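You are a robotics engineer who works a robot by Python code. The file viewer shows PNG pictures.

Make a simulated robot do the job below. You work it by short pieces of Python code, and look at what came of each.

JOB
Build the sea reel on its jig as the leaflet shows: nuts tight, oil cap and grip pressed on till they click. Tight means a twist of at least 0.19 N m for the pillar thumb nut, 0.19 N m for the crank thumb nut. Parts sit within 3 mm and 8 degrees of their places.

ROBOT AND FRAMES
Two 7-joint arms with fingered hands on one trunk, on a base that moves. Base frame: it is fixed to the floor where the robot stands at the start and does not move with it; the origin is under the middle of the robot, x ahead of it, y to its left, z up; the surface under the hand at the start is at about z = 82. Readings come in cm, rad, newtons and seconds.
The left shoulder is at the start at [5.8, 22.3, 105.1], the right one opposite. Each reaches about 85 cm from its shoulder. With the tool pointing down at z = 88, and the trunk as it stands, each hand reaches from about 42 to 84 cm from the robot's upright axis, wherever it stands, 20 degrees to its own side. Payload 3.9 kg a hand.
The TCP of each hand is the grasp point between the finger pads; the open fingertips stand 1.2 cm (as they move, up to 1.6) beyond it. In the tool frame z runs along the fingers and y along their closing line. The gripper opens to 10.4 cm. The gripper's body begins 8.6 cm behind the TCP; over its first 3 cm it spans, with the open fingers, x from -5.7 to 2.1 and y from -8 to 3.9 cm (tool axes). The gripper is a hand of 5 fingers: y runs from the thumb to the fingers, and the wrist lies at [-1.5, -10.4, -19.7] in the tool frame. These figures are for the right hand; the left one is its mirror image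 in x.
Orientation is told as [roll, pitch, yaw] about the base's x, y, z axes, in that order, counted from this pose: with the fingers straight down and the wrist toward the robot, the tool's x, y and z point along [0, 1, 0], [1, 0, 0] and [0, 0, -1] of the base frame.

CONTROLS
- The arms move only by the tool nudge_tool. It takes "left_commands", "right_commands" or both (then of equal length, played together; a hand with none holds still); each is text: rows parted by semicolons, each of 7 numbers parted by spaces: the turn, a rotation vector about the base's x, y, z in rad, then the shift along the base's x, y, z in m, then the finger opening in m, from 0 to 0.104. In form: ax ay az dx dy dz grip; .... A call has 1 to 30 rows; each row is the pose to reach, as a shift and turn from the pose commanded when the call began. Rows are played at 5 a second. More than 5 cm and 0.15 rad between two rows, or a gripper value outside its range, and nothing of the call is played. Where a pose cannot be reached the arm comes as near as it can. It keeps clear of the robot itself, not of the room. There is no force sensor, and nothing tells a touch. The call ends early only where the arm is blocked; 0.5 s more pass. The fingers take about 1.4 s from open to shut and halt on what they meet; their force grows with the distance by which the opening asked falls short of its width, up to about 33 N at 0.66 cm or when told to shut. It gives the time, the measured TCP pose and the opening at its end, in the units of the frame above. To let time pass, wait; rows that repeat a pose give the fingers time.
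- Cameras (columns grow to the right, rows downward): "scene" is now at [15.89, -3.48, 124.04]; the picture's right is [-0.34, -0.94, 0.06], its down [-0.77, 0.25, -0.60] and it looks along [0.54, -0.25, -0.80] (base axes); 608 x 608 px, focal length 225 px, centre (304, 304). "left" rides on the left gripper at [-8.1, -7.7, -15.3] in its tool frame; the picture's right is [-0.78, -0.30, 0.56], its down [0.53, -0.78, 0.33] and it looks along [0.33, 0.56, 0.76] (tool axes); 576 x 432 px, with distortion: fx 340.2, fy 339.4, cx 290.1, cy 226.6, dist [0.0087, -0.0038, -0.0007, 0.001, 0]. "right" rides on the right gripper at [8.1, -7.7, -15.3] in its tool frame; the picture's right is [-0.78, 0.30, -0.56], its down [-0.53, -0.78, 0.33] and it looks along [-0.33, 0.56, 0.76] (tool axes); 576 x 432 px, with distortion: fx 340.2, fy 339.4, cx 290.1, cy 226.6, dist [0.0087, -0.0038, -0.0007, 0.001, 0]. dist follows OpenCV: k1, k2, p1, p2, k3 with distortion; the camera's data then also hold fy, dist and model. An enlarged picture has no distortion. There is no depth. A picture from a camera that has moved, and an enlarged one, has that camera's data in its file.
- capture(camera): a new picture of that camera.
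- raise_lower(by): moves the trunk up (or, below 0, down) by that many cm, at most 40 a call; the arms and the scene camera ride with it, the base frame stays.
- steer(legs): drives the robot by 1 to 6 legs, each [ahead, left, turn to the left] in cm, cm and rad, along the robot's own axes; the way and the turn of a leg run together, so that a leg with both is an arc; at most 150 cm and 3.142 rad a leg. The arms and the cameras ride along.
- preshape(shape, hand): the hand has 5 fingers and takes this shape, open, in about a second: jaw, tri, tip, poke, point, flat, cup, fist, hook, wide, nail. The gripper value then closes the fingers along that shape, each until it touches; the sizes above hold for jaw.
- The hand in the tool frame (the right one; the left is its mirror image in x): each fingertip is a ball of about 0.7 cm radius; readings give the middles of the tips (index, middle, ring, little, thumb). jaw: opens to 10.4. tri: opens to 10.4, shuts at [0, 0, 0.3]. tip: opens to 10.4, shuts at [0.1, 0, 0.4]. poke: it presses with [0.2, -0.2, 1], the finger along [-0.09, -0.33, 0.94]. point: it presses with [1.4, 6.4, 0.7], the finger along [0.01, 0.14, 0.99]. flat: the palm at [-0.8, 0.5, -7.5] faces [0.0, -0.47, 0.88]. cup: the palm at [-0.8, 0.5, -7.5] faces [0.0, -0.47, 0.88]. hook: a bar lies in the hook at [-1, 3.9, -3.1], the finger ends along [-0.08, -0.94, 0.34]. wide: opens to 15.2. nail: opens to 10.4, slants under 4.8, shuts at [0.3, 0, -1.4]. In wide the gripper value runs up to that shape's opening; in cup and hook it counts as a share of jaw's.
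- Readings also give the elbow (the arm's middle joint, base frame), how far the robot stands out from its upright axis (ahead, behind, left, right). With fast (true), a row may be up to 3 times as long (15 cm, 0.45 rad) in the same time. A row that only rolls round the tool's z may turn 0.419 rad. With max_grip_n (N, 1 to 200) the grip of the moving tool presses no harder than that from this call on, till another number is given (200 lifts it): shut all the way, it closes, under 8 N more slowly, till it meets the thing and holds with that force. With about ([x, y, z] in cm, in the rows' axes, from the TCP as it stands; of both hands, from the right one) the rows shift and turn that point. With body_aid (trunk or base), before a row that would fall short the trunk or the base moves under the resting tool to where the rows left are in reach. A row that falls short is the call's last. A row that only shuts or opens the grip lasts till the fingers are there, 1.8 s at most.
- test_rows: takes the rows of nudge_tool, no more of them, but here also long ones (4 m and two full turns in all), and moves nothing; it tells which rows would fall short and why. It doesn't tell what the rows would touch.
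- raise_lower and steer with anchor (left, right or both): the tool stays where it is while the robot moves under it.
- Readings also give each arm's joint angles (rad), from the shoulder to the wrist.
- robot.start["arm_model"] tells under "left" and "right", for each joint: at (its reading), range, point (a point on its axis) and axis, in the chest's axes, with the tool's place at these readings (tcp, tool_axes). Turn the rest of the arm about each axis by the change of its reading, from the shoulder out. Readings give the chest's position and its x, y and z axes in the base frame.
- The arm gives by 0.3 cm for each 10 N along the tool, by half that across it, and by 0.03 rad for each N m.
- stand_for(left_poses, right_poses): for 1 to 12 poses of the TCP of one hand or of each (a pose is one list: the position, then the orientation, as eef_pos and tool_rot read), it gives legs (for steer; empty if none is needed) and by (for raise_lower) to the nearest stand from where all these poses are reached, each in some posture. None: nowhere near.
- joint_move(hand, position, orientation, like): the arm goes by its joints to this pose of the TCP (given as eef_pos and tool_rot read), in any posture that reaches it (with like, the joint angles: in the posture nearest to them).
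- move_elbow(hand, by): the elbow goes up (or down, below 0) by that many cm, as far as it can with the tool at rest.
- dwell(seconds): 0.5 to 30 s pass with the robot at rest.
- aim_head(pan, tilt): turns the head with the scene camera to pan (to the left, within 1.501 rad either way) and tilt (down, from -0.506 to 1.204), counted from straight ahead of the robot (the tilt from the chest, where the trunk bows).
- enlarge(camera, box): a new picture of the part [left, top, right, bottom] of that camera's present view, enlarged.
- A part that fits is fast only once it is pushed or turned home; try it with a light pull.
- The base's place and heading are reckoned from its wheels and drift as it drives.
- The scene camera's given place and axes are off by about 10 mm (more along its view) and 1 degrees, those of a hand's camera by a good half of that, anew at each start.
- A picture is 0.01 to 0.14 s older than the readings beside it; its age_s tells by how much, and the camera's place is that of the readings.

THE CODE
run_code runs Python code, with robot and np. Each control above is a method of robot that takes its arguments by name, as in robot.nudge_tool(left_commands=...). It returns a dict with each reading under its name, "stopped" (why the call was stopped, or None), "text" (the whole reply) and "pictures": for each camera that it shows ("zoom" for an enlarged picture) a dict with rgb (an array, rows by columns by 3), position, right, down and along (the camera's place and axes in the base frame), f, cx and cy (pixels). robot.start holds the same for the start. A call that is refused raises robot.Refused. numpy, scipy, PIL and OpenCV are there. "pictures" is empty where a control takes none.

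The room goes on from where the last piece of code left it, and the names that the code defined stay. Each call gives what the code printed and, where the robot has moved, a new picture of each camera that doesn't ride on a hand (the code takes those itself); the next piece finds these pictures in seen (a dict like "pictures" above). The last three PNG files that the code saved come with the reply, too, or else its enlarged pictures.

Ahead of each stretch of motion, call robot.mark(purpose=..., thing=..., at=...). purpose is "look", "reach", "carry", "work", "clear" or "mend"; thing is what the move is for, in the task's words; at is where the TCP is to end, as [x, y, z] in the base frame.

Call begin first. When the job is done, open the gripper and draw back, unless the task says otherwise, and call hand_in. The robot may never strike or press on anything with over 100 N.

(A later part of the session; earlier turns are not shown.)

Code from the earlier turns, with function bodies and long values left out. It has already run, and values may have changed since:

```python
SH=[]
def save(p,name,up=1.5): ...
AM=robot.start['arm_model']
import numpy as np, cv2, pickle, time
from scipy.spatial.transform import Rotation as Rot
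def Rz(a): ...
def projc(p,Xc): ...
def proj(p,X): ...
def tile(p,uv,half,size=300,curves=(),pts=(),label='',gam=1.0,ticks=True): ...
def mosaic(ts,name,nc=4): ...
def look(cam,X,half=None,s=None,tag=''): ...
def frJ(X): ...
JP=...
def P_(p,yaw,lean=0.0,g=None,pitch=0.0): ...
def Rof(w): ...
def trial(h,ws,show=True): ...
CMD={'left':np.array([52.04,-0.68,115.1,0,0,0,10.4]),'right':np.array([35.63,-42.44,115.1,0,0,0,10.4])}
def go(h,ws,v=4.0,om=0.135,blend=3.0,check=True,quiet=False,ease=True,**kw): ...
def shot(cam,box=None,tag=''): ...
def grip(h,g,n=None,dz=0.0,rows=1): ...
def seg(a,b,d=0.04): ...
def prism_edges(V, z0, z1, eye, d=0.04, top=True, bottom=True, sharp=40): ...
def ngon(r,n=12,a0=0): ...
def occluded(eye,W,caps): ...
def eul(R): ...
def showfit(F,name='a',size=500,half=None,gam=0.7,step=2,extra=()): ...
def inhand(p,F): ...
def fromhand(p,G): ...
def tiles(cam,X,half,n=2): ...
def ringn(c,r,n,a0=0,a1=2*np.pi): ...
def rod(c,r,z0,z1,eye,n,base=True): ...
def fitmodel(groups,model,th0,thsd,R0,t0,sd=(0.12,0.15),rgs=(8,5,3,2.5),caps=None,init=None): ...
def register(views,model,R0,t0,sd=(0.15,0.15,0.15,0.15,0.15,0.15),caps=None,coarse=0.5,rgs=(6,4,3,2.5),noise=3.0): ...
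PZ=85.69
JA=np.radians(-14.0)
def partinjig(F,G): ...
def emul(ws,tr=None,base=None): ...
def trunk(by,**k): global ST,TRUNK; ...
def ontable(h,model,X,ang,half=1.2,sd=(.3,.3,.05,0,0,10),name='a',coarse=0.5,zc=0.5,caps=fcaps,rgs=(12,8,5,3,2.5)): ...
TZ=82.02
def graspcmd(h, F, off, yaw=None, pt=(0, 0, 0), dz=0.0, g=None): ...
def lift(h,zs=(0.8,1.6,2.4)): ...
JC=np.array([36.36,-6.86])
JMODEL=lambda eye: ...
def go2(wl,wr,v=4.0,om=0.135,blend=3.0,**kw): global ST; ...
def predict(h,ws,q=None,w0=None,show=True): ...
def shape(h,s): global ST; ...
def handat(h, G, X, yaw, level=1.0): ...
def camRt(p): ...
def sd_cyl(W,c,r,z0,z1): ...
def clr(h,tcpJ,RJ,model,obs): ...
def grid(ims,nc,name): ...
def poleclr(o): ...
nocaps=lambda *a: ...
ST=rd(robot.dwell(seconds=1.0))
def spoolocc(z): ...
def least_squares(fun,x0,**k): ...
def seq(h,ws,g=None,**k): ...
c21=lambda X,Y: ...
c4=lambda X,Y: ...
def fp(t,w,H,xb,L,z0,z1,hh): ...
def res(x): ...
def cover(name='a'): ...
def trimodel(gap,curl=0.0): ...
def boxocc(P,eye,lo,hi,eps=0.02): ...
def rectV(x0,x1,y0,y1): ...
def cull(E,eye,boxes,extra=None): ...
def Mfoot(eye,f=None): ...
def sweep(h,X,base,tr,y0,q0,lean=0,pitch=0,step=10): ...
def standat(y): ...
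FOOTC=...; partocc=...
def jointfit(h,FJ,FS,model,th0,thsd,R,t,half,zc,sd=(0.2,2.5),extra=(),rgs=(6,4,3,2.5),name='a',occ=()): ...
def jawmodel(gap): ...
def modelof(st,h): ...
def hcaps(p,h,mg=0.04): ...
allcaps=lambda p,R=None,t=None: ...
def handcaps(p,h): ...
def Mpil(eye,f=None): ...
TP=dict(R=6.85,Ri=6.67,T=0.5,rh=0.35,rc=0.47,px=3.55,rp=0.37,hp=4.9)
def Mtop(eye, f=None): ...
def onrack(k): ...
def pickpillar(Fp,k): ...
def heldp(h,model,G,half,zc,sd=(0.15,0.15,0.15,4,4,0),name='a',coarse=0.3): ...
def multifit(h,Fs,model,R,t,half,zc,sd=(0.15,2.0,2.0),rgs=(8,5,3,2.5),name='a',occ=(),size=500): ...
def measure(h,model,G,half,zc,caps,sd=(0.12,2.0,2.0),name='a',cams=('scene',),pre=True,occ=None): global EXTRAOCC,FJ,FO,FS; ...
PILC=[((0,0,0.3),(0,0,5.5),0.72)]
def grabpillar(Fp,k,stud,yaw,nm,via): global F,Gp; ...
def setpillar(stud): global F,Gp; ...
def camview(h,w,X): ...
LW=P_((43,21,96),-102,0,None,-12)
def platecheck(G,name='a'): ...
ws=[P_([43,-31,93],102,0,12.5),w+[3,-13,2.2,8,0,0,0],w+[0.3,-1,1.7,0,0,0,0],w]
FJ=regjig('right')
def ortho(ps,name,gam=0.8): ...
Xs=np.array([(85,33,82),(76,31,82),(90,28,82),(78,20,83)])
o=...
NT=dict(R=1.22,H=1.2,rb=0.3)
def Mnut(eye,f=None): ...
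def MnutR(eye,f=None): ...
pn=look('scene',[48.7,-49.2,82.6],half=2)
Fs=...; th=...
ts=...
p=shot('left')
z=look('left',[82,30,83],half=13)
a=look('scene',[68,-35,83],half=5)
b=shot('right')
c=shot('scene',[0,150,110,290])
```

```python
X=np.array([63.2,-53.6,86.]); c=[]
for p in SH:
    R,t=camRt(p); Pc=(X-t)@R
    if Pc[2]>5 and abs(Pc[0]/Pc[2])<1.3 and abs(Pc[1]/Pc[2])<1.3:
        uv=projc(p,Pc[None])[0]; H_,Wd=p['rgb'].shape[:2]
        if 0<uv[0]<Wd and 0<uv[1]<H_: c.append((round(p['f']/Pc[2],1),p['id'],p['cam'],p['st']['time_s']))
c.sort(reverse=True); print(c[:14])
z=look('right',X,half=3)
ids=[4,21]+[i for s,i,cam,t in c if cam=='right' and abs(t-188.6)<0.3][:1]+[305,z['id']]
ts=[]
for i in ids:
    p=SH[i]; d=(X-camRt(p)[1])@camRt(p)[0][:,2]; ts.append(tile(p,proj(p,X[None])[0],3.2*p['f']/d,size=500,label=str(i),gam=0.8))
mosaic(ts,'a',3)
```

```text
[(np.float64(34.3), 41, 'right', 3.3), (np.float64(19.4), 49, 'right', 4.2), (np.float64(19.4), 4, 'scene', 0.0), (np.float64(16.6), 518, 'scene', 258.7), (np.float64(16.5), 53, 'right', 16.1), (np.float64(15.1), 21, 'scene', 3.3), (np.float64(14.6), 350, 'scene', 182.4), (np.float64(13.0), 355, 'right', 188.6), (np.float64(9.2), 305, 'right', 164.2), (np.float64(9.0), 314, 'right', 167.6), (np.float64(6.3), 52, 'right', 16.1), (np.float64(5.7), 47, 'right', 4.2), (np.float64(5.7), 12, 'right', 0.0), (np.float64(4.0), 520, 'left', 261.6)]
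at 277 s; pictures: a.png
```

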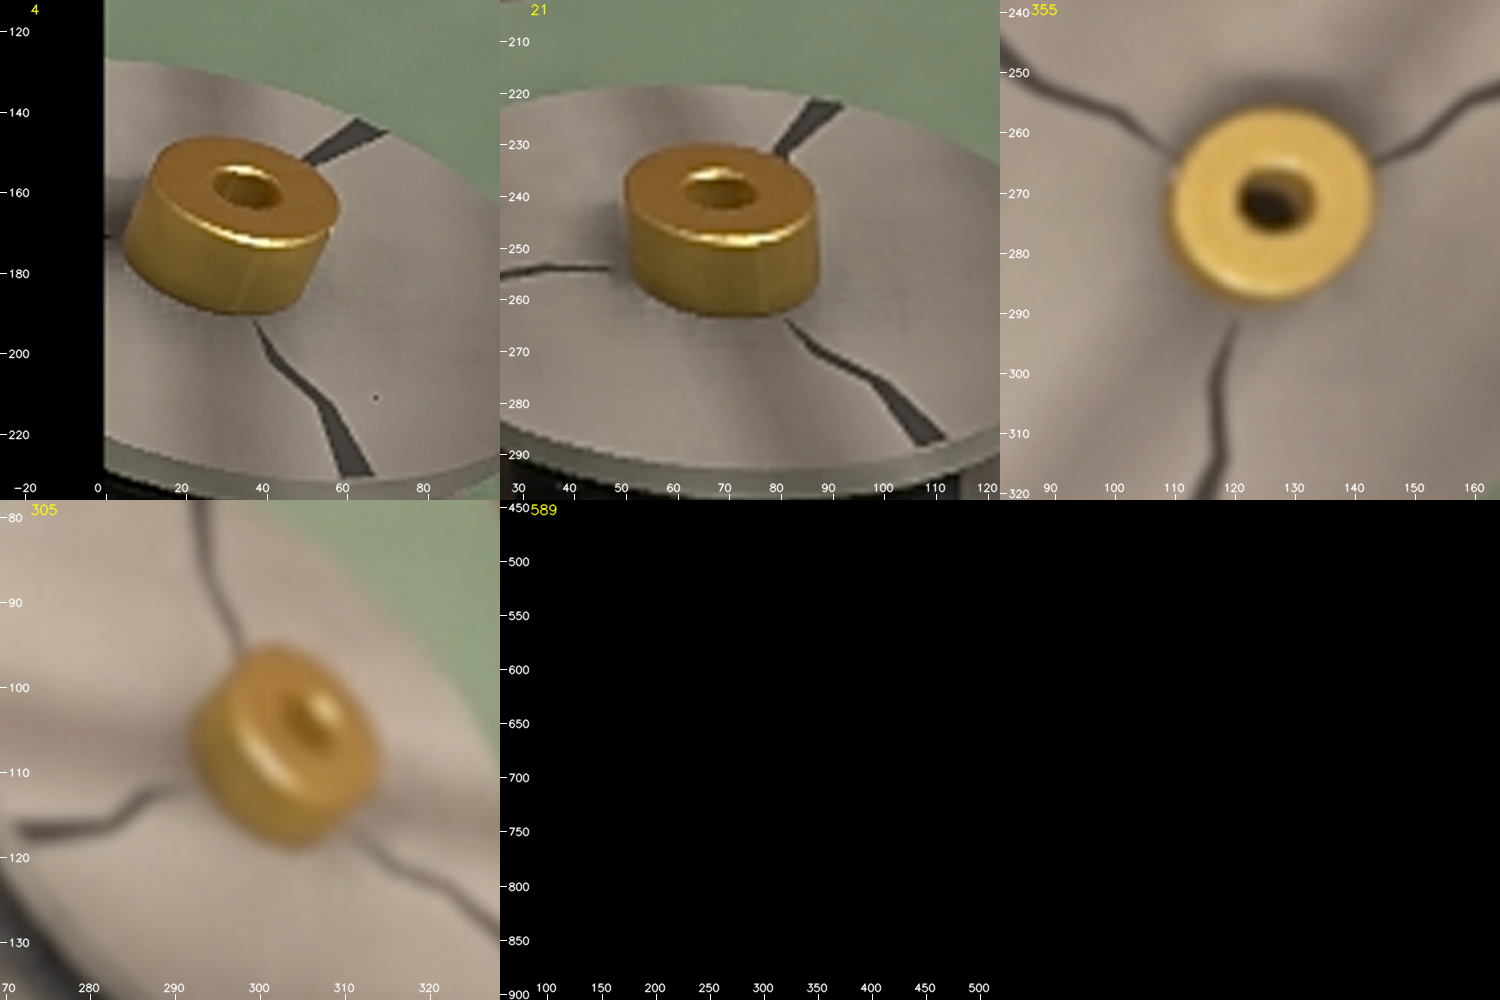

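```python
robot.mark(purpose='reach',thing='first thumb nut',at=[48.6,-49.3,85.3])
shape('right','tri')
Xs=np.array([(85,20,82),(76,26,82),(92,12,82),(78,20,83)])
for pos,y,l,pit in (((56,42,93),-68,0,-12),((58,43,92),-62,0,-15),((60,44,92),-60,-12,-15)):
    w=P_(pos,y,l,None,pit); v,tc=camview('left',w,Xs); print(pos,y,pit,tc,v.tolist(),end=' '); trial('left',[w])
```

```text
(56, 42, 93) -68 -12 [ 44.  49. 106.] [[206.0, 209.0, 55.0], [238.0, 228.0, 46.0], [193.0, 184.0, 65.0], [232.0, 193.0, 50.0]] left hand would fall short: row 6 (row 6: the arm is stretched; short by 0.5 cm and 0.105 rad; the last pose is in reach with the trunk moved by -10.0 cm; with body_aid the robot looks for a place from which the rows are in reach) (of 6)
(58, 43, 92) -62 -15 [ 45.  49. 105.] [[234.0, 187.0, 54.0], [264.0, 206.0, 45.0], [223.0, 162.0, 64.0], [261.0, 171.0, 49.0]] left hand would fall short: row 5 (row 5: the arm is stretched; short by 1.1 cm and 0.122 rad; the last pose is in reach with the trunk moved by -10.0 cm; with body_aid the robot looks for a place from which the rows are in reach) (of 5)
(60, 44, 92) -60 -15 [ 50.  52. 106.] [[222.0, 180.0, 53.0], [257.0, 202.0, 44.0], [210.0, 154.0, 63.0], [256.0, 167.0, 48.0]] left hand would fall short: row 4, 5, 6 (row 4: the arm is stretched; short by 0.9 cm and 0.087 rad; no clear posture reaches the last pose from here; it does with the base 7.1 cm ahead and 7.1 to the left and the trunk moved by -15.0; with body_aid the robot looks for a place from which the rows are in reach) (of 6)
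at 279 s; pictures: scene
```

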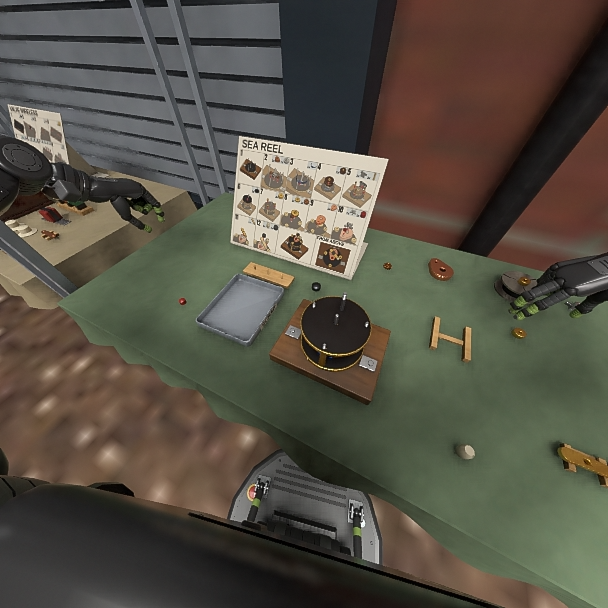

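```python
Xs=np.array([(52,100,82),(80,110,82),(70,140,82),(50,70,0)])
wl=P_((55,45,98),38,0,None,-28); print(camview('left',wl,Xs)); ok=trial('left',[wl])[0]
if ok:
    go2([wl],[P_([48.55,-49.3,85.3],100,0,4.4)],v=3.0,blend=3)
    p=shot('left'); save(p,'a',1.8)
    Fn=ontable('right',MnutR,[48.6,-49.3,TZ],0,half=2,sd=(0.3,0.3,0.05,0,0,0),name='b',coarse=0.5,zc=0.5,caps=allcaps,rgs=(10,6,4,3,2.5))
```

```text
(array([[163., 336.,  75.],
       [221., 233.,  90.],
       [160., 265., 115.],
       [486., 558., 115.]]), array([ 49.,  30., 108.]))
every row is in reach 
left t 283.5 at [ 55.23  44.91  98.1   37.82   0.06 -28.07   2.26] err [ 0.23 -0.09  0.1  -0.18  0.06 -0.07] q [ 1.6   1.35 -1.43  1.8   0.5  -1.19  1.3 ] elbow [ 11.  46. 109.]
   tips [[0.08, 2.04, 0.34], [0.96, -0.43, -4.65], [2.52, -0.71, -5.68], [3.58, -0.81, -6.24], [0.07, -2.15, 0.33]] chest [-1.48, -7.79, 109.54]
right t 283.5 at [ 48.63 -49.42  85.45  99.75  -0.06   0.06   3.97] err [ 0.08 -0.12  0.15 -0.25 -0.06  0.06] q [ 1.6   1.   -1.56  0.98  2.2  -1.63 -1.78] elbow [ 22. -57. 108.]
t [ 48.76 -49.09  82.04] rpy [0. 0. 0.] q (0.68, 96, 103) sd [0.02 0.02 0.04 0.   0.   0.  ]
tool [ 48.65 -49.39  85.41] part in tool [-0.15  0.28  3.36] shot 591
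at 283 s; pictures: scene, a.png, b.png
```

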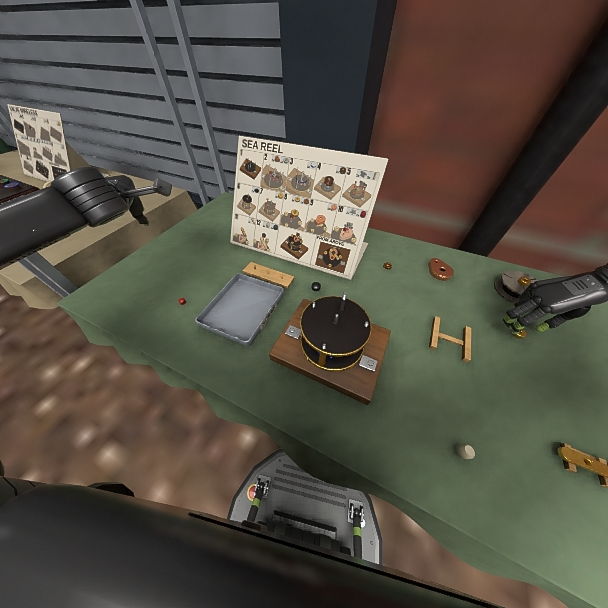

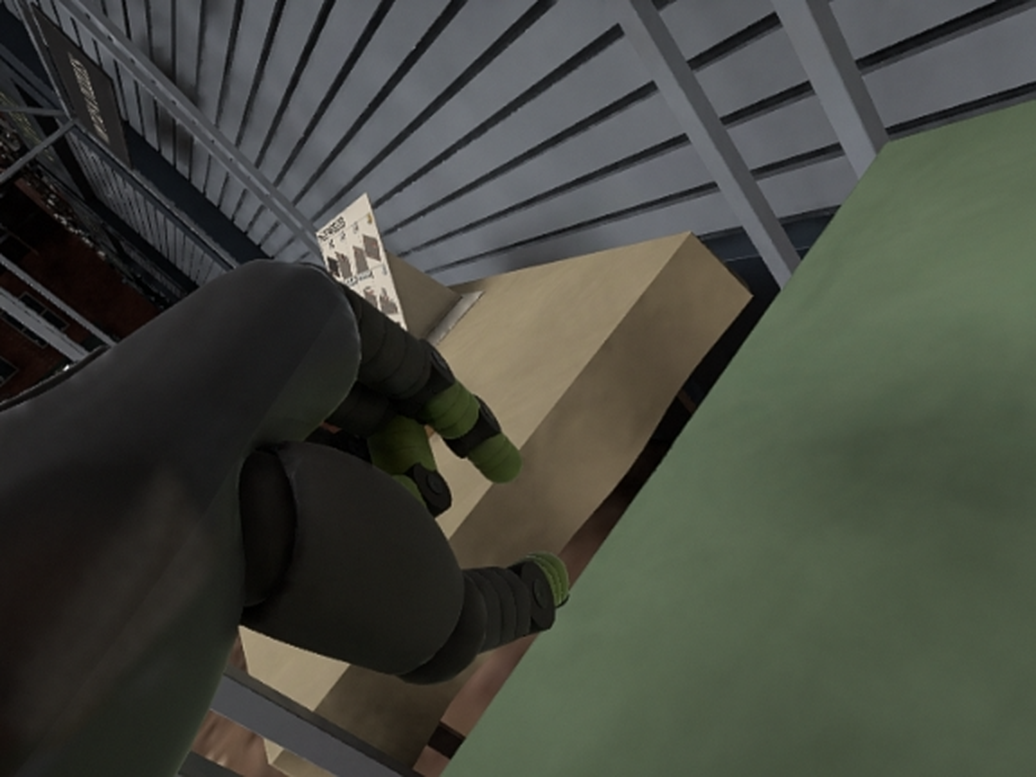

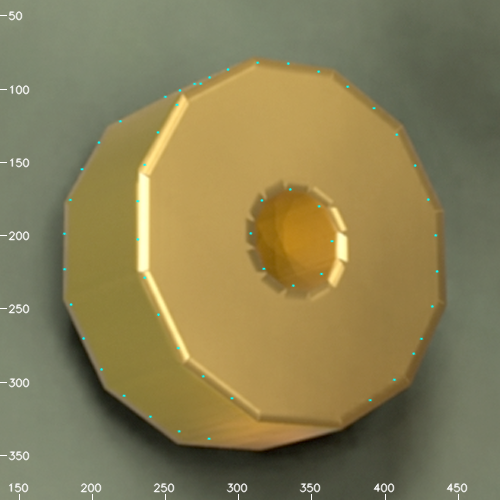

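```python
p=Fn['views'][0]; best=None
for a in (0,10,20):
    th,Fs=fitmodel([[p]],Mnut,NT,dict(R=0.05,H=0.06,rb=0.03),Rz(np.radians(a)),Fn['t'],sd=(0.1,0.1,0.03,0.1,0.1,10),rgs=(10,6,4,3,2.5),caps=allcaps)
    print(th,Fs[0]['t'].round(2),eul(Fs[0]['R']).round(1),Fs[0]['q'])
    if best is None or Fs[0]['q'][0]<best[1]['q'][0]: best=(th,Fs[0])
showfit(best[1],'a')
NT.update({k:float(v) for k,v in best[0].items()}); Fn=best[1]; Fn['cmd']=CMD['right'].copy()
TZP=6.45
OB={'post':lambda W:sd_cyl(W,(3.5,0),0.39,TZP,TZP+4.96),'spin':lambda W:sd_cyl(W,(0,0),0.4,0,8.92)}
Mc=trimodel(2.0); Mo=trimodel(3.8)
for s in ('stR','stL','stF'):
    line=[]
    for psi in range(-90,271,15):
        R=Rof(P_([0,0,0],psi,0)); t=np.array([*JP[s][:2],TZP+0.75])-R@[0,0,0.38]
        c=min(clr('right',t,R,Mc,OB)[0],clr('right',t,R,Mo,OB)[0]); line.append('%d:%.1f%s'%(psi,c[0],'' if c[0]>0.8 else c[1]))
    print(s,' | '.join(line))
```

```text
{'R': np.float64(1.252), 'H': np.float64(1.05), 'rb': np.float64(0.356)} [ 48.77 -49.12  82.04] [-0.  -0.  -0.9] (0.76, 165, 169)
{'R': np.float64(1.25), 'H': np.float64(1.045), 'rb': np.float64(0.359)} [ 48.75 -49.1   82.04] [-0. -0. 17.] (0.33, 171, 175)
{'R': np.float64(1.251), 'H': np.float64(1.046), 'rb': np.float64(0.357)} [ 48.75 -49.1   82.04] [-0.  -0.  17.4] (0.48, 173, 175)
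t [ 48.75 -49.1   82.04] rpy [-0. -0. 17.] q (0.33, 171, 175) sd [0.01 0.02 0.03 0.1  0.1  0.77]
stR -90:1.0 | -75:1.1 | -60:1.2 | -45:1.7 | -30:2.5 | -15:3.5 | 0:3.5 | 15:2.9 | 30:2.0 | 45:1.1 | 60:0.7post:2 | 75:0.8 | 90:0.6post:8 | 105:0.7post:9 | 120:0.4post:12 | 135:0.1post:12 | 150:0.4post:13 | 165:0.7post:13 | 180:1.1 | 195:1.9 | 210:2.7 | 225:1.8 | 240:1.0 | 255:0.6post:4 | 270:1.0
stL -90:0.7post:2 | -75:0.8 | -60:0.6post:8 | -45:0.7post:9 | -30:0.5post:9 | -15:0.1post:12 | 0:0.4post:13 | 15:0.7post:13 | 30:1.0 | 45:1.8 | 60:1.2 | 75:1.1 | 90:1.0 | 105:0.6post:4 | 120:0.9 | 135:1.7 | 150:2.7 | 165:3.6 | 180:3.5 | 195:2.9 | 210:2.1 | 225:1.5 | 240:1.3 | 255:1.2 | 270:0.7post:2
stF -90:4.0 | -75:3.6 | -60:3.1 | -45:2.3 | -30:1.6 | -15:1.3 | 0:1.4 | 15:1.2 | 30:1.5 | 45:2.1 | 60:2.5 | 75:2.6 | 90:2.7 | 105:2.9 | 120:3.4 | 135:2.9 | 150:2.1 | 165:1.4 | 180:1.0 | 195:1.3 | 210:2.0 | 225:2.8 | 240:3.7 | 255:4.4 | 270:4.0
at 283 s; pictures: a.png
```

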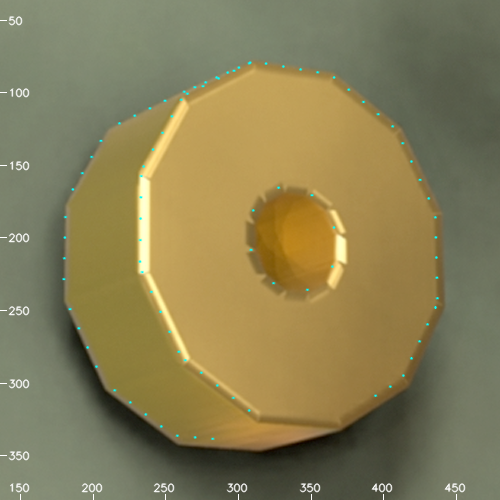

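```python
NT.update(R=1.28,H=1.05,rb=0.35)
def sil_edges(V,z0,z1,eye,d=0.06):
    V=np.array(V,float); n=len(V); E=[]; vis=[]
    for i in range(n):
        a,b=V[i],V[(i+1)%n]; e=b-a; vis.append(np.array([e[1],-e[0]])@(eye[:2]-a)>0)
        z=z0 if vis[-1] else z1-0.02; E.append(seg([*a,z],[*b,z],d))
    for i in range(n):
        if vis[i]!=vis[i-1]: E.append(seg([*V[i],z0],[*V[i],z1],d))
    return E
def Mnut(eye,f=None):
    f=f or NT
    return sil_edges(ngon(f['R'],12),0,f['H'],eye)+[ringn((0,0,f['H']),f['rb'],14)]
w=graspcmd('right',Fn,(0,-0.02,0.37),pt=(0,0,0.70),g=3.5); c=CMD['right'].copy(); print(w-c)
robot.mark(purpose='reach',thing='first thumb nut',at=[float(x) for x in w[:3]])
go('left',[P_((50,33,98),-30,0,None,-18),LW],v=4,blend=4)
seq('right',[c+(w-c)*np.array([u,u,s,1,1,1,s]) for s,u in ((0.25,0.7),(0.55,1),(0.82,1),(1,1))])
Fn=ontable('right',Mnut,Fn['t'],17,half=2,sd=(0.15,0.15,0.05,0,0,5),name='a',coarse=0.3,zc=0.5,caps=lambda p,R,t:handcaps(p,'right'),rgs=(10,6,4,3,2.5))
G=inhand(Fn['views'][0],Fn); print('tips in nut',((np.array(ST['right_fingertips'])-G[1])@Rof(CMD['right']).T)[[0,1,4]].round(2),ST['right_fingertips'])
```

```text
[ 0.093  0.306 -2.293  0.     0.     0.    -0.9  ]
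left t 288.0 at [  43.28   20.98   96.04 -102.16   -0.06  -12.26    2.26] err [ 0.28 -0.02  0.04 -0.16 -0.06 -0.26] q [ 1.68  1.12 -1.42  1.46  2.4  -1.56 -1.38] elbow [ 19.  43. 109.]
   tips [[0.08, 2.04, 0.34], [0.96, -0.43, -4.65], [2.52, -0.71, -5.68], [3.58, -0.81, -6.24], [0.07, -2.15, 0.33]] chest [-1.34, -7.85, 109.51]
right t 289.2 at [ 48.82 -48.9   83.13  99.75  -0.11  -0.06   3.23] err [ 0.18  0.09  0.12 -0.25 -0.11 -0.06] q [ 1.56  0.99 -1.55  0.97  2.19 -1.59 -1.79] elbow [ 22. -56. 106.]
t [ 48.63 -48.65  82.06] rpy [ 0.   0.  18.4] q (0.24, 180, 180) sd [0.01 0.02 0.02 0.   0.   0.74]
tool [ 48.81 -49.03  83.06] part in tool [0.11 0.4  1.  ] shot 592
tips in nut [[-1.01  1.82  0.58]
 [ 0.69  2.13  0.65]
 [ 0.53 -2.81  0.72]] [[0.79, 2.37, 0.42], [-0.94, 2.38, 0.35], [-2.49, -0.7, -5.52], [-3.54, -0.82, -6.13], [0.07, -2.46, 0.28]]
at 289 s; pictures: scene, a.png
```

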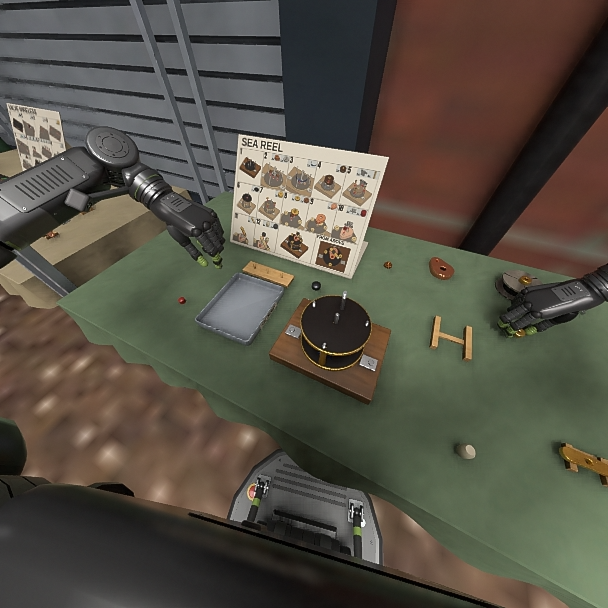

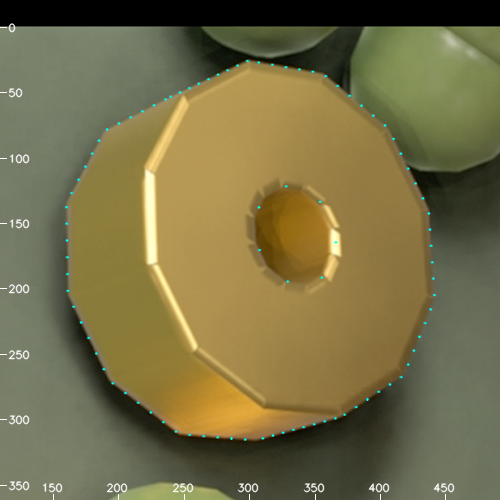

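```python
grip('right',0,12)
robot.mark(purpose='carry',thing='first thumb nut',at=[float(x) for x in CMD['right'][:3]+[0,0,2.4]])
lift('right')
G=(G[0],np.array([0.02,0.0,1.1]))
def nutheld(G,name='a',sd=(0.1,0.1,0.1,4,4,8),model=None,H=0.5,half=2.0,angs=(-10,0,10)):
    model=model or Mnut
    b=shot('right'); SH.pop(); R,t=fromhand(b,G); p=look('right',t+R@[0,0,H],half=half); best=None
    for a in angs:
        F=register(p,model,R@Rz(np.radians(a)),t,sd,caps=lambda p,R,t:handcaps(p,'right'),coarse=0.25,rgs=(12,8,5,3,2.5))
        sc=F['q'][0]/(F['q'][1]/F['q'][2])
        if best is None or sc<best[0]: best=(sc,F)
    F=best[1]; showfit(F,name); G2=inhand(p,F)
    print('in hand',G2[1].round(2),'tilt in tool',np.degrees(G2[0][:2,2]).round(1),'turned',np.degrees(Rot.from_matrix(G2[0]@G[0].T).as_rotvec()).round(1),ST['right_fingertips'],ST['right_finger_gap'])
    return G2
Gn=nutheld(G)
save(look('scene',[48.7,-49,85],half=4),'c',1.0)
```

```text
right t 289.9 at [ 48.73 -48.77  83.25  99.81   0.    -0.17   2.07] err [ 0.09  0.22  0.24 -0.19  0.   -0.17] q [ 1.56  0.99 -1.55  0.97  2.2  -1.6  -1.79] elbow [ 22. -56. 106.]
   tips [[0.91, 1.84, 0.52], [-0.9, 1.59, 0.42], [-2.49, -0.7, -5.52], [-3.54, -0.82, -6.13], [0.02, -1.94, 0.3]] chest [-1.46, -7.72, 109.34]
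right t 291.0 at [ 48.72 -49.13  85.3   99.81   0.     0.23   1.58] err [ 0.08 -0.14 -0.11 -0.19  0.    0.23] q [ 1.61  1.   -1.57  0.98  2.2  -1.62 -1.77] elbow [ 22. -57. 108.]
   tips [[0.81, 1.47, 0.47], [-0.92, 1.18, 0.4], [-2.48, -0.71, -6.08], [-3.56, -0.76, -6.7], [0.03, -1.81, 0.37]] chest [-1.43, -7.79, 109.57]
t [ 48.54 -49.01  84.16] rpy [-3.  -4.5 18.8] q (0.17, 100, 100) sd [0.02 0.03 0.04 1.22 0.73 1.06]
in hand [0.21 0.16 1.11] tilt in tool [4.8 2. ] turned [ 2.1 -5.  -0.3] [[0.81, 1.47, 0.47], [-0.92, 1.18, 0.4], [-2.48, -0.71, -6.08], [-3.56, -0.76, -6.7], [0.03, -1.81, 0.37]] 1.58
at 291 s; pictures: scene, a.png, c.png
```

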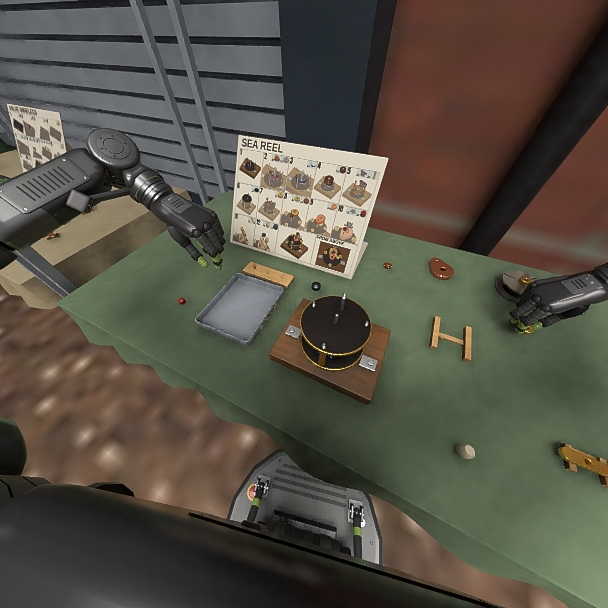

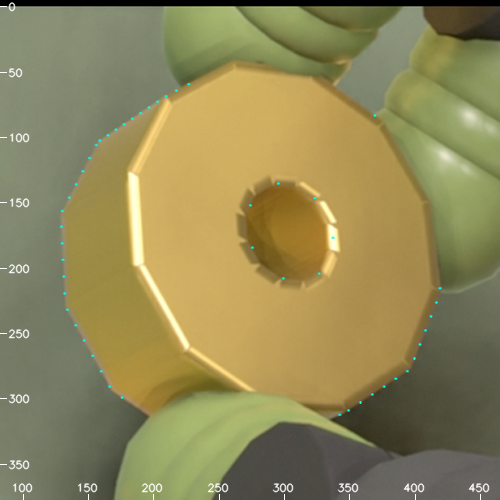

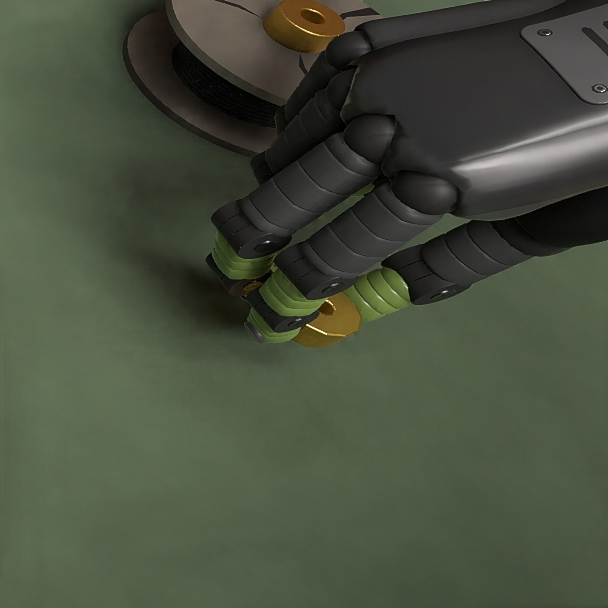

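```python
TOPPOSE=[0.03,0.01,0.4]; TOPOCC=[]
def discocc(P,eye,R,z,c=(0,0)):
    s=(z-P[:,2])/(eye[2]-P[:,2]); Q=P[:,:2]+s[:,None]*(eye[:2]-P[:,:2])-c
    return (s>0)&(np.hypot(Q[:,0],Q[:,1])<R)
STUDS_FREE=['stL','stR','stF']; SPIN_FREE=True; POST_FREE=True
def JM2(eye):
    out=[]
    for P,T in JMODEL(eye):
        m=(P[:,2]<1.5)&~discocc(P,eye,6.95,6.45)&~discocc(P,eye,6.95,5.85)&~discocc(P,eye,4.8,1.3)&~discocc(P,eye,4.8,4.6)&(np.hypot(P[:,0],P[:,1])>6.5)
        if m.any(): m[m]=~occluded(eye,P[m],LOWOCC)
        if m.any(): out.append((P[m],T[m]))
    Rr=Rz(np.radians(TOPPOSE[2])); t=np.array([*TOPPOSE[:2],TZP]); e2=(eye-t)@Rr; b=np.arctan2(e2[1],e2[0])
    E=[ringn((0,0,0),TP['Ri'],300),ringn((0,0,-TP['T']),TP['R'],80,b-1.0,b+1.0)]
    if POST_FREE: E+=rod((TP['px'],0),TP['rp'],0.2,TP['hp']-1.3,e2,30,False)
    out+=[(P@Rr.T+t,T@Rr.T) for P,T in E]
    if SPIN_FREE: out+=rod((0,0),0.4,TZP+0.1,8.6,eye,24,False)
    for s in STUDS_FREE: out+=rod(JP[s][:2],0.28,TZP+0.1,7.1,eye,10,False)
    return out
LOWOCC=partocc(np.eye(3),np.array([5.62,0,0]),FOOTC)+sum([partocc(np.eye(3),np.array([*JP[s][:2],0]),PILC) for s in ('stL','stR','stF')],[])
HELDOCC=[]
def regtop(cam,half=8.5,name=None,n=2,coarse=0.5):
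    V=tiles(cam,frJ([0,0,PZ+5]),half,n)
    caps=lambda p,R,t:partocc(R,t,TOPOCC+HELDOCC)+[c for h in ('left','right') if np.linalg.norm(np.array(p['st'][h+'_eef_pos'])-t)<45 for c in handcaps(p,h)]
    F=register(V,JM2,Rz(JA),np.r_[JC,PZ],(0.3,0.3,0.3,0.2,0.2,0.3),caps=caps,coarse=coarse)
    F['ts']=showfit(F,None,400,step=1)
    if name: mosaic(F['ts'],name,min(4,len(F['ts'])))
    if cam in CMD: F['cmd']=CMD[cam].copy()
    return F
FS=regtop('scene',name='a'); FO=regtop('left',name='b')
X=frJ([*JP['stL'][:2],PZ+7.7]); w=handat('right',Gn,X,205); print(w)
ws=[P_([48,-42,93],110,0),P_([46,-16,100.5],165,0),w+[0.8,-0.8,4.5,0,0,0,0],w]
def about(h,G,X,yaws,zs,level=1.0):
    return [handat(h,G,[X[0],X[1],z],y,level) for y,z in zip(yaws,zs)]
turn=about('right',Gn,X,np.linspace(205,10,8),np.linspace(PZ+7.2,PZ+6.8,8))
trial('right',ws+turn); o=predict('right',ws+turn); print([x[0].round().tolist() for x in o[::8]])
```

```text
Traceback (most recent call last):
  File "code209", line 29, in <module>
    FS=regtop('scene',name='a'); FO=regtop('left',name='b')
  File "code209", line 24, in regtop
    F=register(V,JM2,Rz(JA),np.r_[JC,PZ],(0.3,0.3,0.3,0.2,0.2,0.3),caps=caps,coarse=coarse)
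  File "code209", line 8, in JM2
    for P,T in JMODEL(eye):
        ^^^
ValueError: too many values to unpack (expected 2)
at 291 s; pictures: 1430_zoom.png
```

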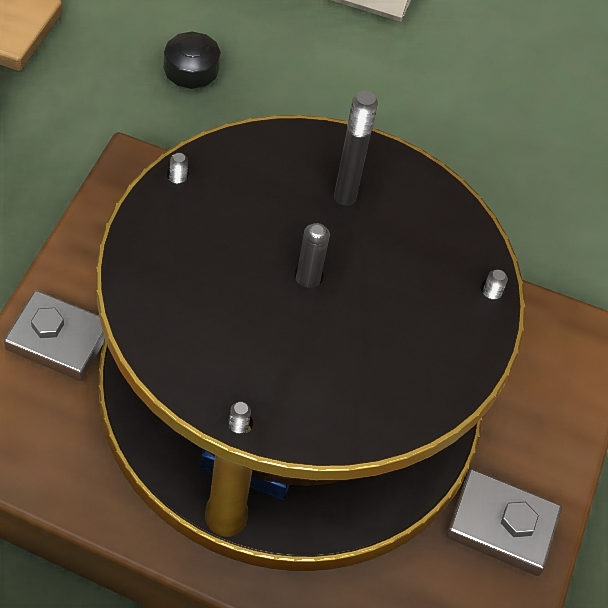

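```python
print([(len(e),len(e[0]),e[2] if len(e)>2 and np.isscalar(e[2]) else None) for e in JMODEL(np.array([-25,0,40.]))])
def JM2(eye):
    out=[]
    for e in JMODEL(eye):
        P,T=e[:2]
        m=(P[:,2]<1.5)&~discocc(P,eye,6.95,6.45)&~discocc(P,eye,6.95,5.85)&~discocc(P,eye,4.8,1.3)&~discocc(P,eye,4.8,4.6)&(np.hypot(P[:,0],P[:,1])>6.5)
        if m.any(): m[m]=~occluded(eye,P[m],LOWOCC)
        if m.any(): out.append((P[m],T[m])+tuple(e[2:]))
    Rr=Rz(np.radians(TOPPOSE[2])); t=np.array([*TOPPOSE[:2],TZP]); e2=(eye-t)@Rr; b=np.arctan2(e2[1],e2[0])
    pol=[e[2:] for e in JMODEL(eye) if abs(np.hypot(*e[0][0,:2])-6.67)<0.05 and len(e[0])>100]; pol=tuple(pol[0]) if pol else ()
    E=[ringn((0,0,0),TP['Ri'],300)+pol,ringn((0,0,-TP['T']),TP['R'],80,b-1.0,b+1.0)]
    if POST_FREE: E+=rod((TP['px'],0),TP['rp'],0.2,TP['hp']-1.3,e2,30,False)
    out+=[(e[0]@Rr.T+t,e[1]@Rr.T)+tuple(e[2:]) for e in E]
    if SPIN_FREE: out+=rod((0,0),0.4,TZP+0.1,8.6,eye,24,False)
    for s in STUDS_FREE: out+=rod(JP[s][:2],0.28,TZP+0.1,7.1,eye,10,False)
    return out
FS=regtop('scene',name='a'); FO=regtop('left',name='b')
X=frJ([*JP['stL'][:2],PZ+7.7]); w=handat('right',Gn,X,205); print(w)
ws=[P_([48,-42,93],110,0),P_([46,-16,100.5],165,0),w+[0.8,-0.8,4.5,0,0,0,0],w]
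def about(h,G,X,yaws,zs,level=1.0):
    return [handat(h,G,[X[0],X[1],z],y,level) for y,z in zip(yaws,zs)]
turn=about('right',Gn,X,np.linspace(205,10,8),np.linspace(PZ+7.2,PZ+6.8,8))
trial('right',ws+turn); o=predict('right',ws+turn); print([x[0].round().tolist() for x in o[::8]])
```

```text
[(3, 260, 1), (2, 38, None), (2, 38, None), (2, 6, None), (2, 38, None), (2, 38, None), (2, 6, None), (2, 38, None), (2, 38, None), (2, 6, None), (2, 53, None), (2, 53, None), (2, 6, None), (2, 18, None), (2, 18, None), (2, 6, None), (2, 18, None), (2, 18, None), (2, 6, None), (2, 18, None), (2, 18, None), (2, 18, None), (2, 18, None), (2, 5, None), (2, 5, None), (2, 5, None), (2, 5, None), (2, 5, None), (2, 5, None), (2, 18, None), (2, 18, None), (2, 18, None), (2, 18, None), (2, 5, None), (2, 5, None), (2, 5, None), (2, 5, None), (2, 5, None), (2, 5, None)]
t [36.54 -6.83 85.62] rpy [ -0.   -0.  -14.1] q (0.24, 863, 865) sd [0.02 0.01 0.03 0.07 0.08 0.08]
t [36.43 -7.06 85.72] rpy [ -0.1   0.1 -14. ] q (0.27, 910, 916) sd [0.01 0.02 0.01 0.04 0.04 0.07]
[ 39.677  -1.674  94.477 204.915   4.83   -2.023     nan]
right hand would fall short: row 26, 27, 28 (row 26: joint 3, 5 at its end (1 is at the shoulder); short by 0.1 cm and 0.175 rad; another posture of the arm reaches the last pose; with body_aid the robot looks for a place from which the rows are in reach) (of 28)
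right ok False lowest elbow [ 22. -56. 108.] end q [ 2.59 -0.01 -2.27  2.09  1.3  -0.7   2.08] end elbow [ 24. -28. 134.]
[[22.0, -56.0, 108.0], [28.0, -50.0, 112.0], [34.0, -33.0, 118.0], [30.0, -17.0, 121.0], [33.0, -25.0, 120.0], [32.0, -34.0, 122.0], [28.0, -36.0, 128.0], [20.0, -26.0, 137.0]]
at 291 s; pictures: scene, a.png, b.png
```

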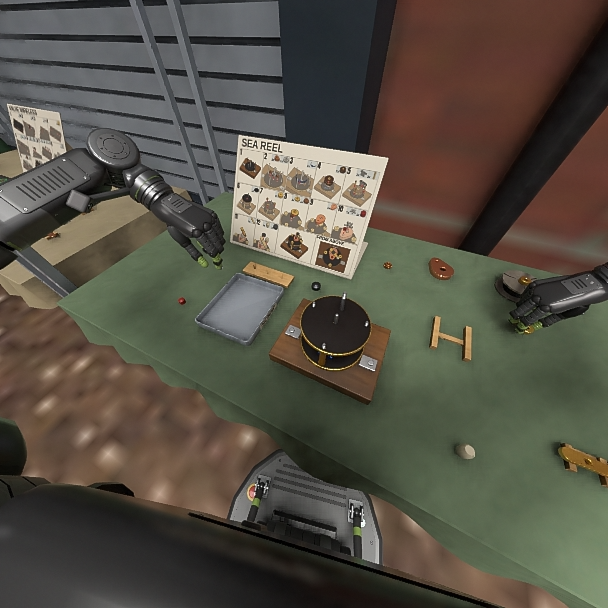

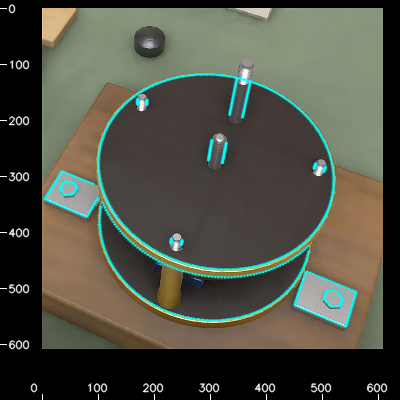

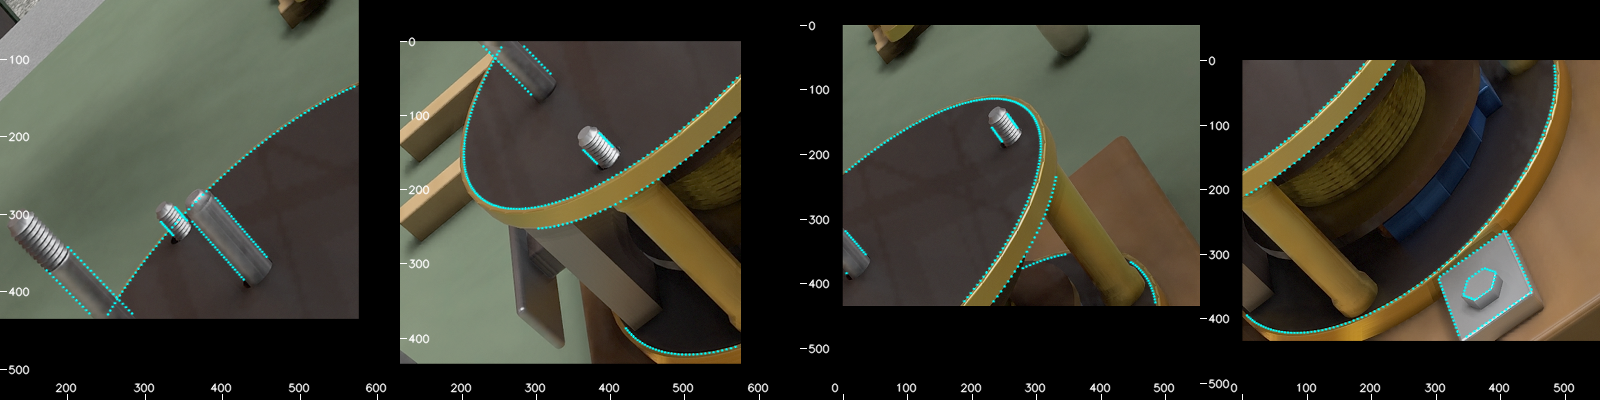

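```python
def strokes(stud,y0,y1,n=2,tr=None):
    X=frJ([*JP[stud][:2],PZ+7.7]); w=handat('right',Gn,X,y0)
    ws=[P_([48,-42,93],min(110,y0),0),P_([45,-20,100],y0-25,0),w+[0.8,-0.8,4.5,0,0,0,0],w]
    k=int(abs(y0-y1)/30)+2
    a=about('right',Gn,X,np.linspace(y0,y1,k),np.full(k,PZ+7.0))[1:]
    path=ws+a+(a[::-1][1:]+[w]+a if n==2 else [])
    if tr is not None: path=emul(path,tr)
    o=predict('right',path,show=False); Q=np.array([x[1] for x in o]); rg=AM['right']['rg']
    print(stud,y0,y1,tr,'ok',all(x[2] for x in o),'elbow z',round(max(x[0][2] for x in o)),'margins',np.minimum(Q-rg[:,0],rg[:,1]-Q).min(0).round(2),end='  ')
    trial('right',(emul(ws+a,tr) if tr is not None else ws+a))
for stud,rngs in (('stL',((185,10),(170,10),(160,10))),('stR',((96,-70),(180,135),(96,-100))),('stF',((185,0),(185,-40),(200,30)))):
    for y0,y1 in rngs:
        for tr in (None,11): strokes(stud,y0,y1,tr=tr)
```

```text
stL 185 10 None ok False elbow z 137 margins [0.03 0.03 0.03 0.41 0.03 0.03 0.57]  every row is in reach 
stL 185 10 11 ok False elbow z 135 margins [0.19 0.03 0.03 0.49 0.03 0.03 0.61]  every row is in reach 
stL 170 10 None ok True elbow z 130 margins [0.55 0.34 0.37 0.41 0.53 0.06 1.03]  every row is in reach 
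stL 170 10 11 ok True elbow z 120 margins [0.91 0.29 0.3  0.49 0.6  0.12 1.07]  every row is in reach 
stL 160 10 None ok True elbow z 130 margins [0.55 0.41 0.37 0.41 0.52 0.17 1.03]  every row is in reach 
stL 160 10 11 ok True elbow z 120 margins [0.9  0.36 0.29 0.49 0.59 0.22 1.06]  every row is in reach 
stR 96 -70 None ok True elbow z 123 margins [0.82 0.51 0.71 0.13 0.65 0.03 0.03]  every row is in reach 
stR 96 -70 11 ok True elbow z 122 margins [0.76 0.54 0.08 0.21 0.64 0.03 0.04]  every row is in reach 
stR 180 135 None ok True elbow z 115 margins [1.11 0.65 0.96 0.91 0.52 0.03 1.17]  every row is in reach 
stR 180 135 11 ok True elbow z 108 margins [1.32 0.62 0.92 0.95 0.65 0.09 1.04]  every row is in reach 
stR 96 -100 None ok True elbow z 135 margins [0.3  0.17 0.03 0.13 0.45 0.03 0.03]  every row is in reach 
stR 96 -100 11 ok False elbow z 131 margins [0.49 0.04 0.03 0.21 0.47 0.03 0.03]  right hand would fall short: row 26, 27, 28 (row 26: joint 6, 7 at its end (1 is at the shoulder); short by 0.1 cm and 0.087 rad; another posture of the arm reaches the last pose; with body_aid the robot looks for a place from which the rows are in reach) (of 28)
stF 185 0 None ok True elbow z 129 margins [0.6  0.49 0.46 0.08 0.49 0.04 0.68]  every row is in reach 
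stF 185 0 11 ok True elbow z 116 margins [1.02 0.47 0.45 0.16 0.61 0.13 0.84]  every row is in reach 
stF 185 -40 None ok True elbow z 129 margins [0.6  0.31 0.47 0.08 0.49 0.04 0.2 ]  every row is in reach 
stF 185 -40 11 ok True elbow z 122 margins [0.82 0.39 0.22 0.15 0.56 0.03 0.22]  every row is in reach 
stF 200 30 None ok False elbow z 140 margins [0.03 0.22 0.03 0.12 0.03 0.03 0.86]  right hand would fall short: row 28 (row 28: joint 1, 3, 5 at its end (1 is at the shoulder); short by 0.2 cm and 0.157 rad; another posture of the arm reaches the last pose; with body_aid the robot looks for a place from which the rows are in reach) (of 28)
stF 200 30 11 ok True elbow z 118 margins [0.95 0.4  0.37 0.16 0.59 0.03 0.81]  every row is in reach
at 291 s; pictures: scene
```

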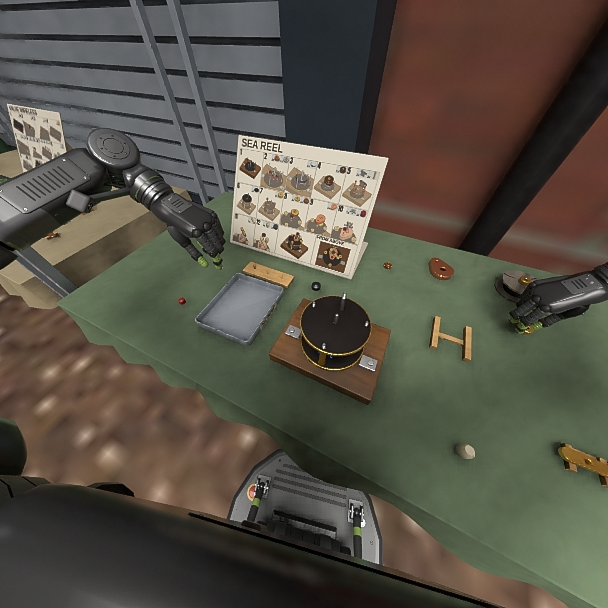

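```python
X=frJ([*JP['stL'][:2],PZ+7.75]); w=handat('right',Gn,X,168)
robot.mark(purpose='carry',thing='first thumb nut',at=[float(x) for x in w[:3]])
trunk(8,anchor='left')
ws=[P_([47,-22,100],135,2),w+[1.0,-1.0,5.2,-3,0,0,0],w]
go('right',ws,v=3.2,blend=3)
NUTC=[((0,0,0.5),(0,0,0.55),1.35)]
def measure2(h,model,G,half,zc,caps,sd=(0.1,3,5),name='a',cams=('scene','left')):
    global FJ,FS,FO,HELDOCC
    b=shot(h); SH.pop(); R,t=fromhand(b,G); Rj=Rz(-JA)@R; tj=Rz(-JA)@(t-np.r_[JC,PZ])
    HELDOCC=partocc(Rj,tj,caps)
    FJ=regtop(h); Fs={h:FJ}
    for c in cams:
        if c=='scene': FS=Fs[c]=regtop('scene')
        else: FO=Fs[c]=regtop(c)
    HELDOCC=[]
    Rj,tj=partinjig(FJ,G); print('hand only: part in jig',tj.round(2),eul(Rj).round(1))
    pins=([((3.5,0,TZP),(3.5,0,TZP+4.7),0.4)] if np.hypot(tj[0]-3.5,tj[1])>1 else [])+([((0,0,TZP),(0,0,8.6),0.42)] if np.hypot(tj[0],tj[1])>1 else [])
    G2,F=multifit(h,Fs,model,Rj,tj,half,zc,sd=sd,name=name,occ=TOPOCC+pins)
    print('   in hand',G2[1].round(2),'shift',(G2[1]-G[1]).round(2),'turned',np.degrees(Rot.from_matrix(G2[0]@G[0].T).as_rotvec()).round(1))
    return G2,F
Gn=nutheld(Gn,name=None,angs=(0,))
Gn,F=measure2('right',Mnut,Gn,2.2,0.5,NUTC)
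```

```text
left t 292.7 at [  43.27   20.99   96.   -102.04   -0.29  -12.26    2.26] err [ 0.27 -0.01  0.   -0.04 -0.29 -0.26] q [ 1.48  1.04 -1.52  1.35  2.38 -1.46 -1.56] elbow [ 18.  42. 115.]
right t 292.7 at [ 48.86 -49.12  93.34  99.81   0.11   0.11   1.37] err [ 0.22 -0.13 -0.07 -0.19  0.11  0.11] q [ 1.18  0.78 -0.68  0.81  1.6  -1.92 -1.74] elbow [ 23. -52. 109.]
[-3.63, -7.77, 117.76] [-29.1, 10.0]
right t 297.4 at [ 40.06  -1.79  94.59 167.93   4.87  -2.23   1.48] err [ 0.18 -0.01  0.06  0.02  0.04 -0.21] q [ 1.56 -0.1  -1.62  0.87  2.18 -1.83 -1.88] elbow [ 33. -25. 116.]
   tips [[0.84, 1.57, 0.48], [-0.88, 1.2, 0.38], [-2.44, -0.39, -6.47], [-3.72, -0.58, -6.94], [0.03, -1.67, 0.29]] chest [-3.6, -7.58, 117.54]
t [39.76 -2.12 93.4 ] rpy [ 1.1  1.8 86.6] q (0.21, 94, 94) sd [0.02 0.02 0.04 0.97 1.23 1.1 ]
in hand [0.2  0.16 1.15] tilt in tool [2.9 1.4] turned [-0.7  2.   0.2] [[0.84, 1.57, 0.48], [-0.88, 1.2, 0.38], [-2.44, -0.39, -6.47], [-3.72, -0.58, -6.94], [0.03, -1.67, 0.29]] 1.48
t [36.31 -6.89 85.69] rpy [  0.1   0.1 -13.8] q (0.27, 714, 717) sd [0.01 0.01 0.01 0.05 0.07 0.08]
t [36.55 -6.81 85.61] rpy [ -0.   -0.  -14.1] q (0.24, 821, 823) sd [0.02 0.01 0.04 0.08 0.09 0.09]
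t [36.35 -7.06 85.69] rpy [ -0.1  -0.  -14.2] q (0.25, 744, 785) sd [0.01 0.02 0.01 0.04 0.05 0.08]
hand only: part in jig [2.2  5.47 7.7 ] [  1.    1.9 100.4]
t [2.17 5.49 7.66] rpy [  1.6   1.4 100.4] q [('right', 0.25, 93), ('scene', 0.89, 36), ('left', 0.62, 52)] sd [0.01 0.01 0.01 0.43 0.74 0.76]
   in hand [0.18 0.19 1.19] shift [-0.03  0.03  0.04] turned [-0.7 -0.4 -0.1]
at 297 s; pictures: scene, a.png
```

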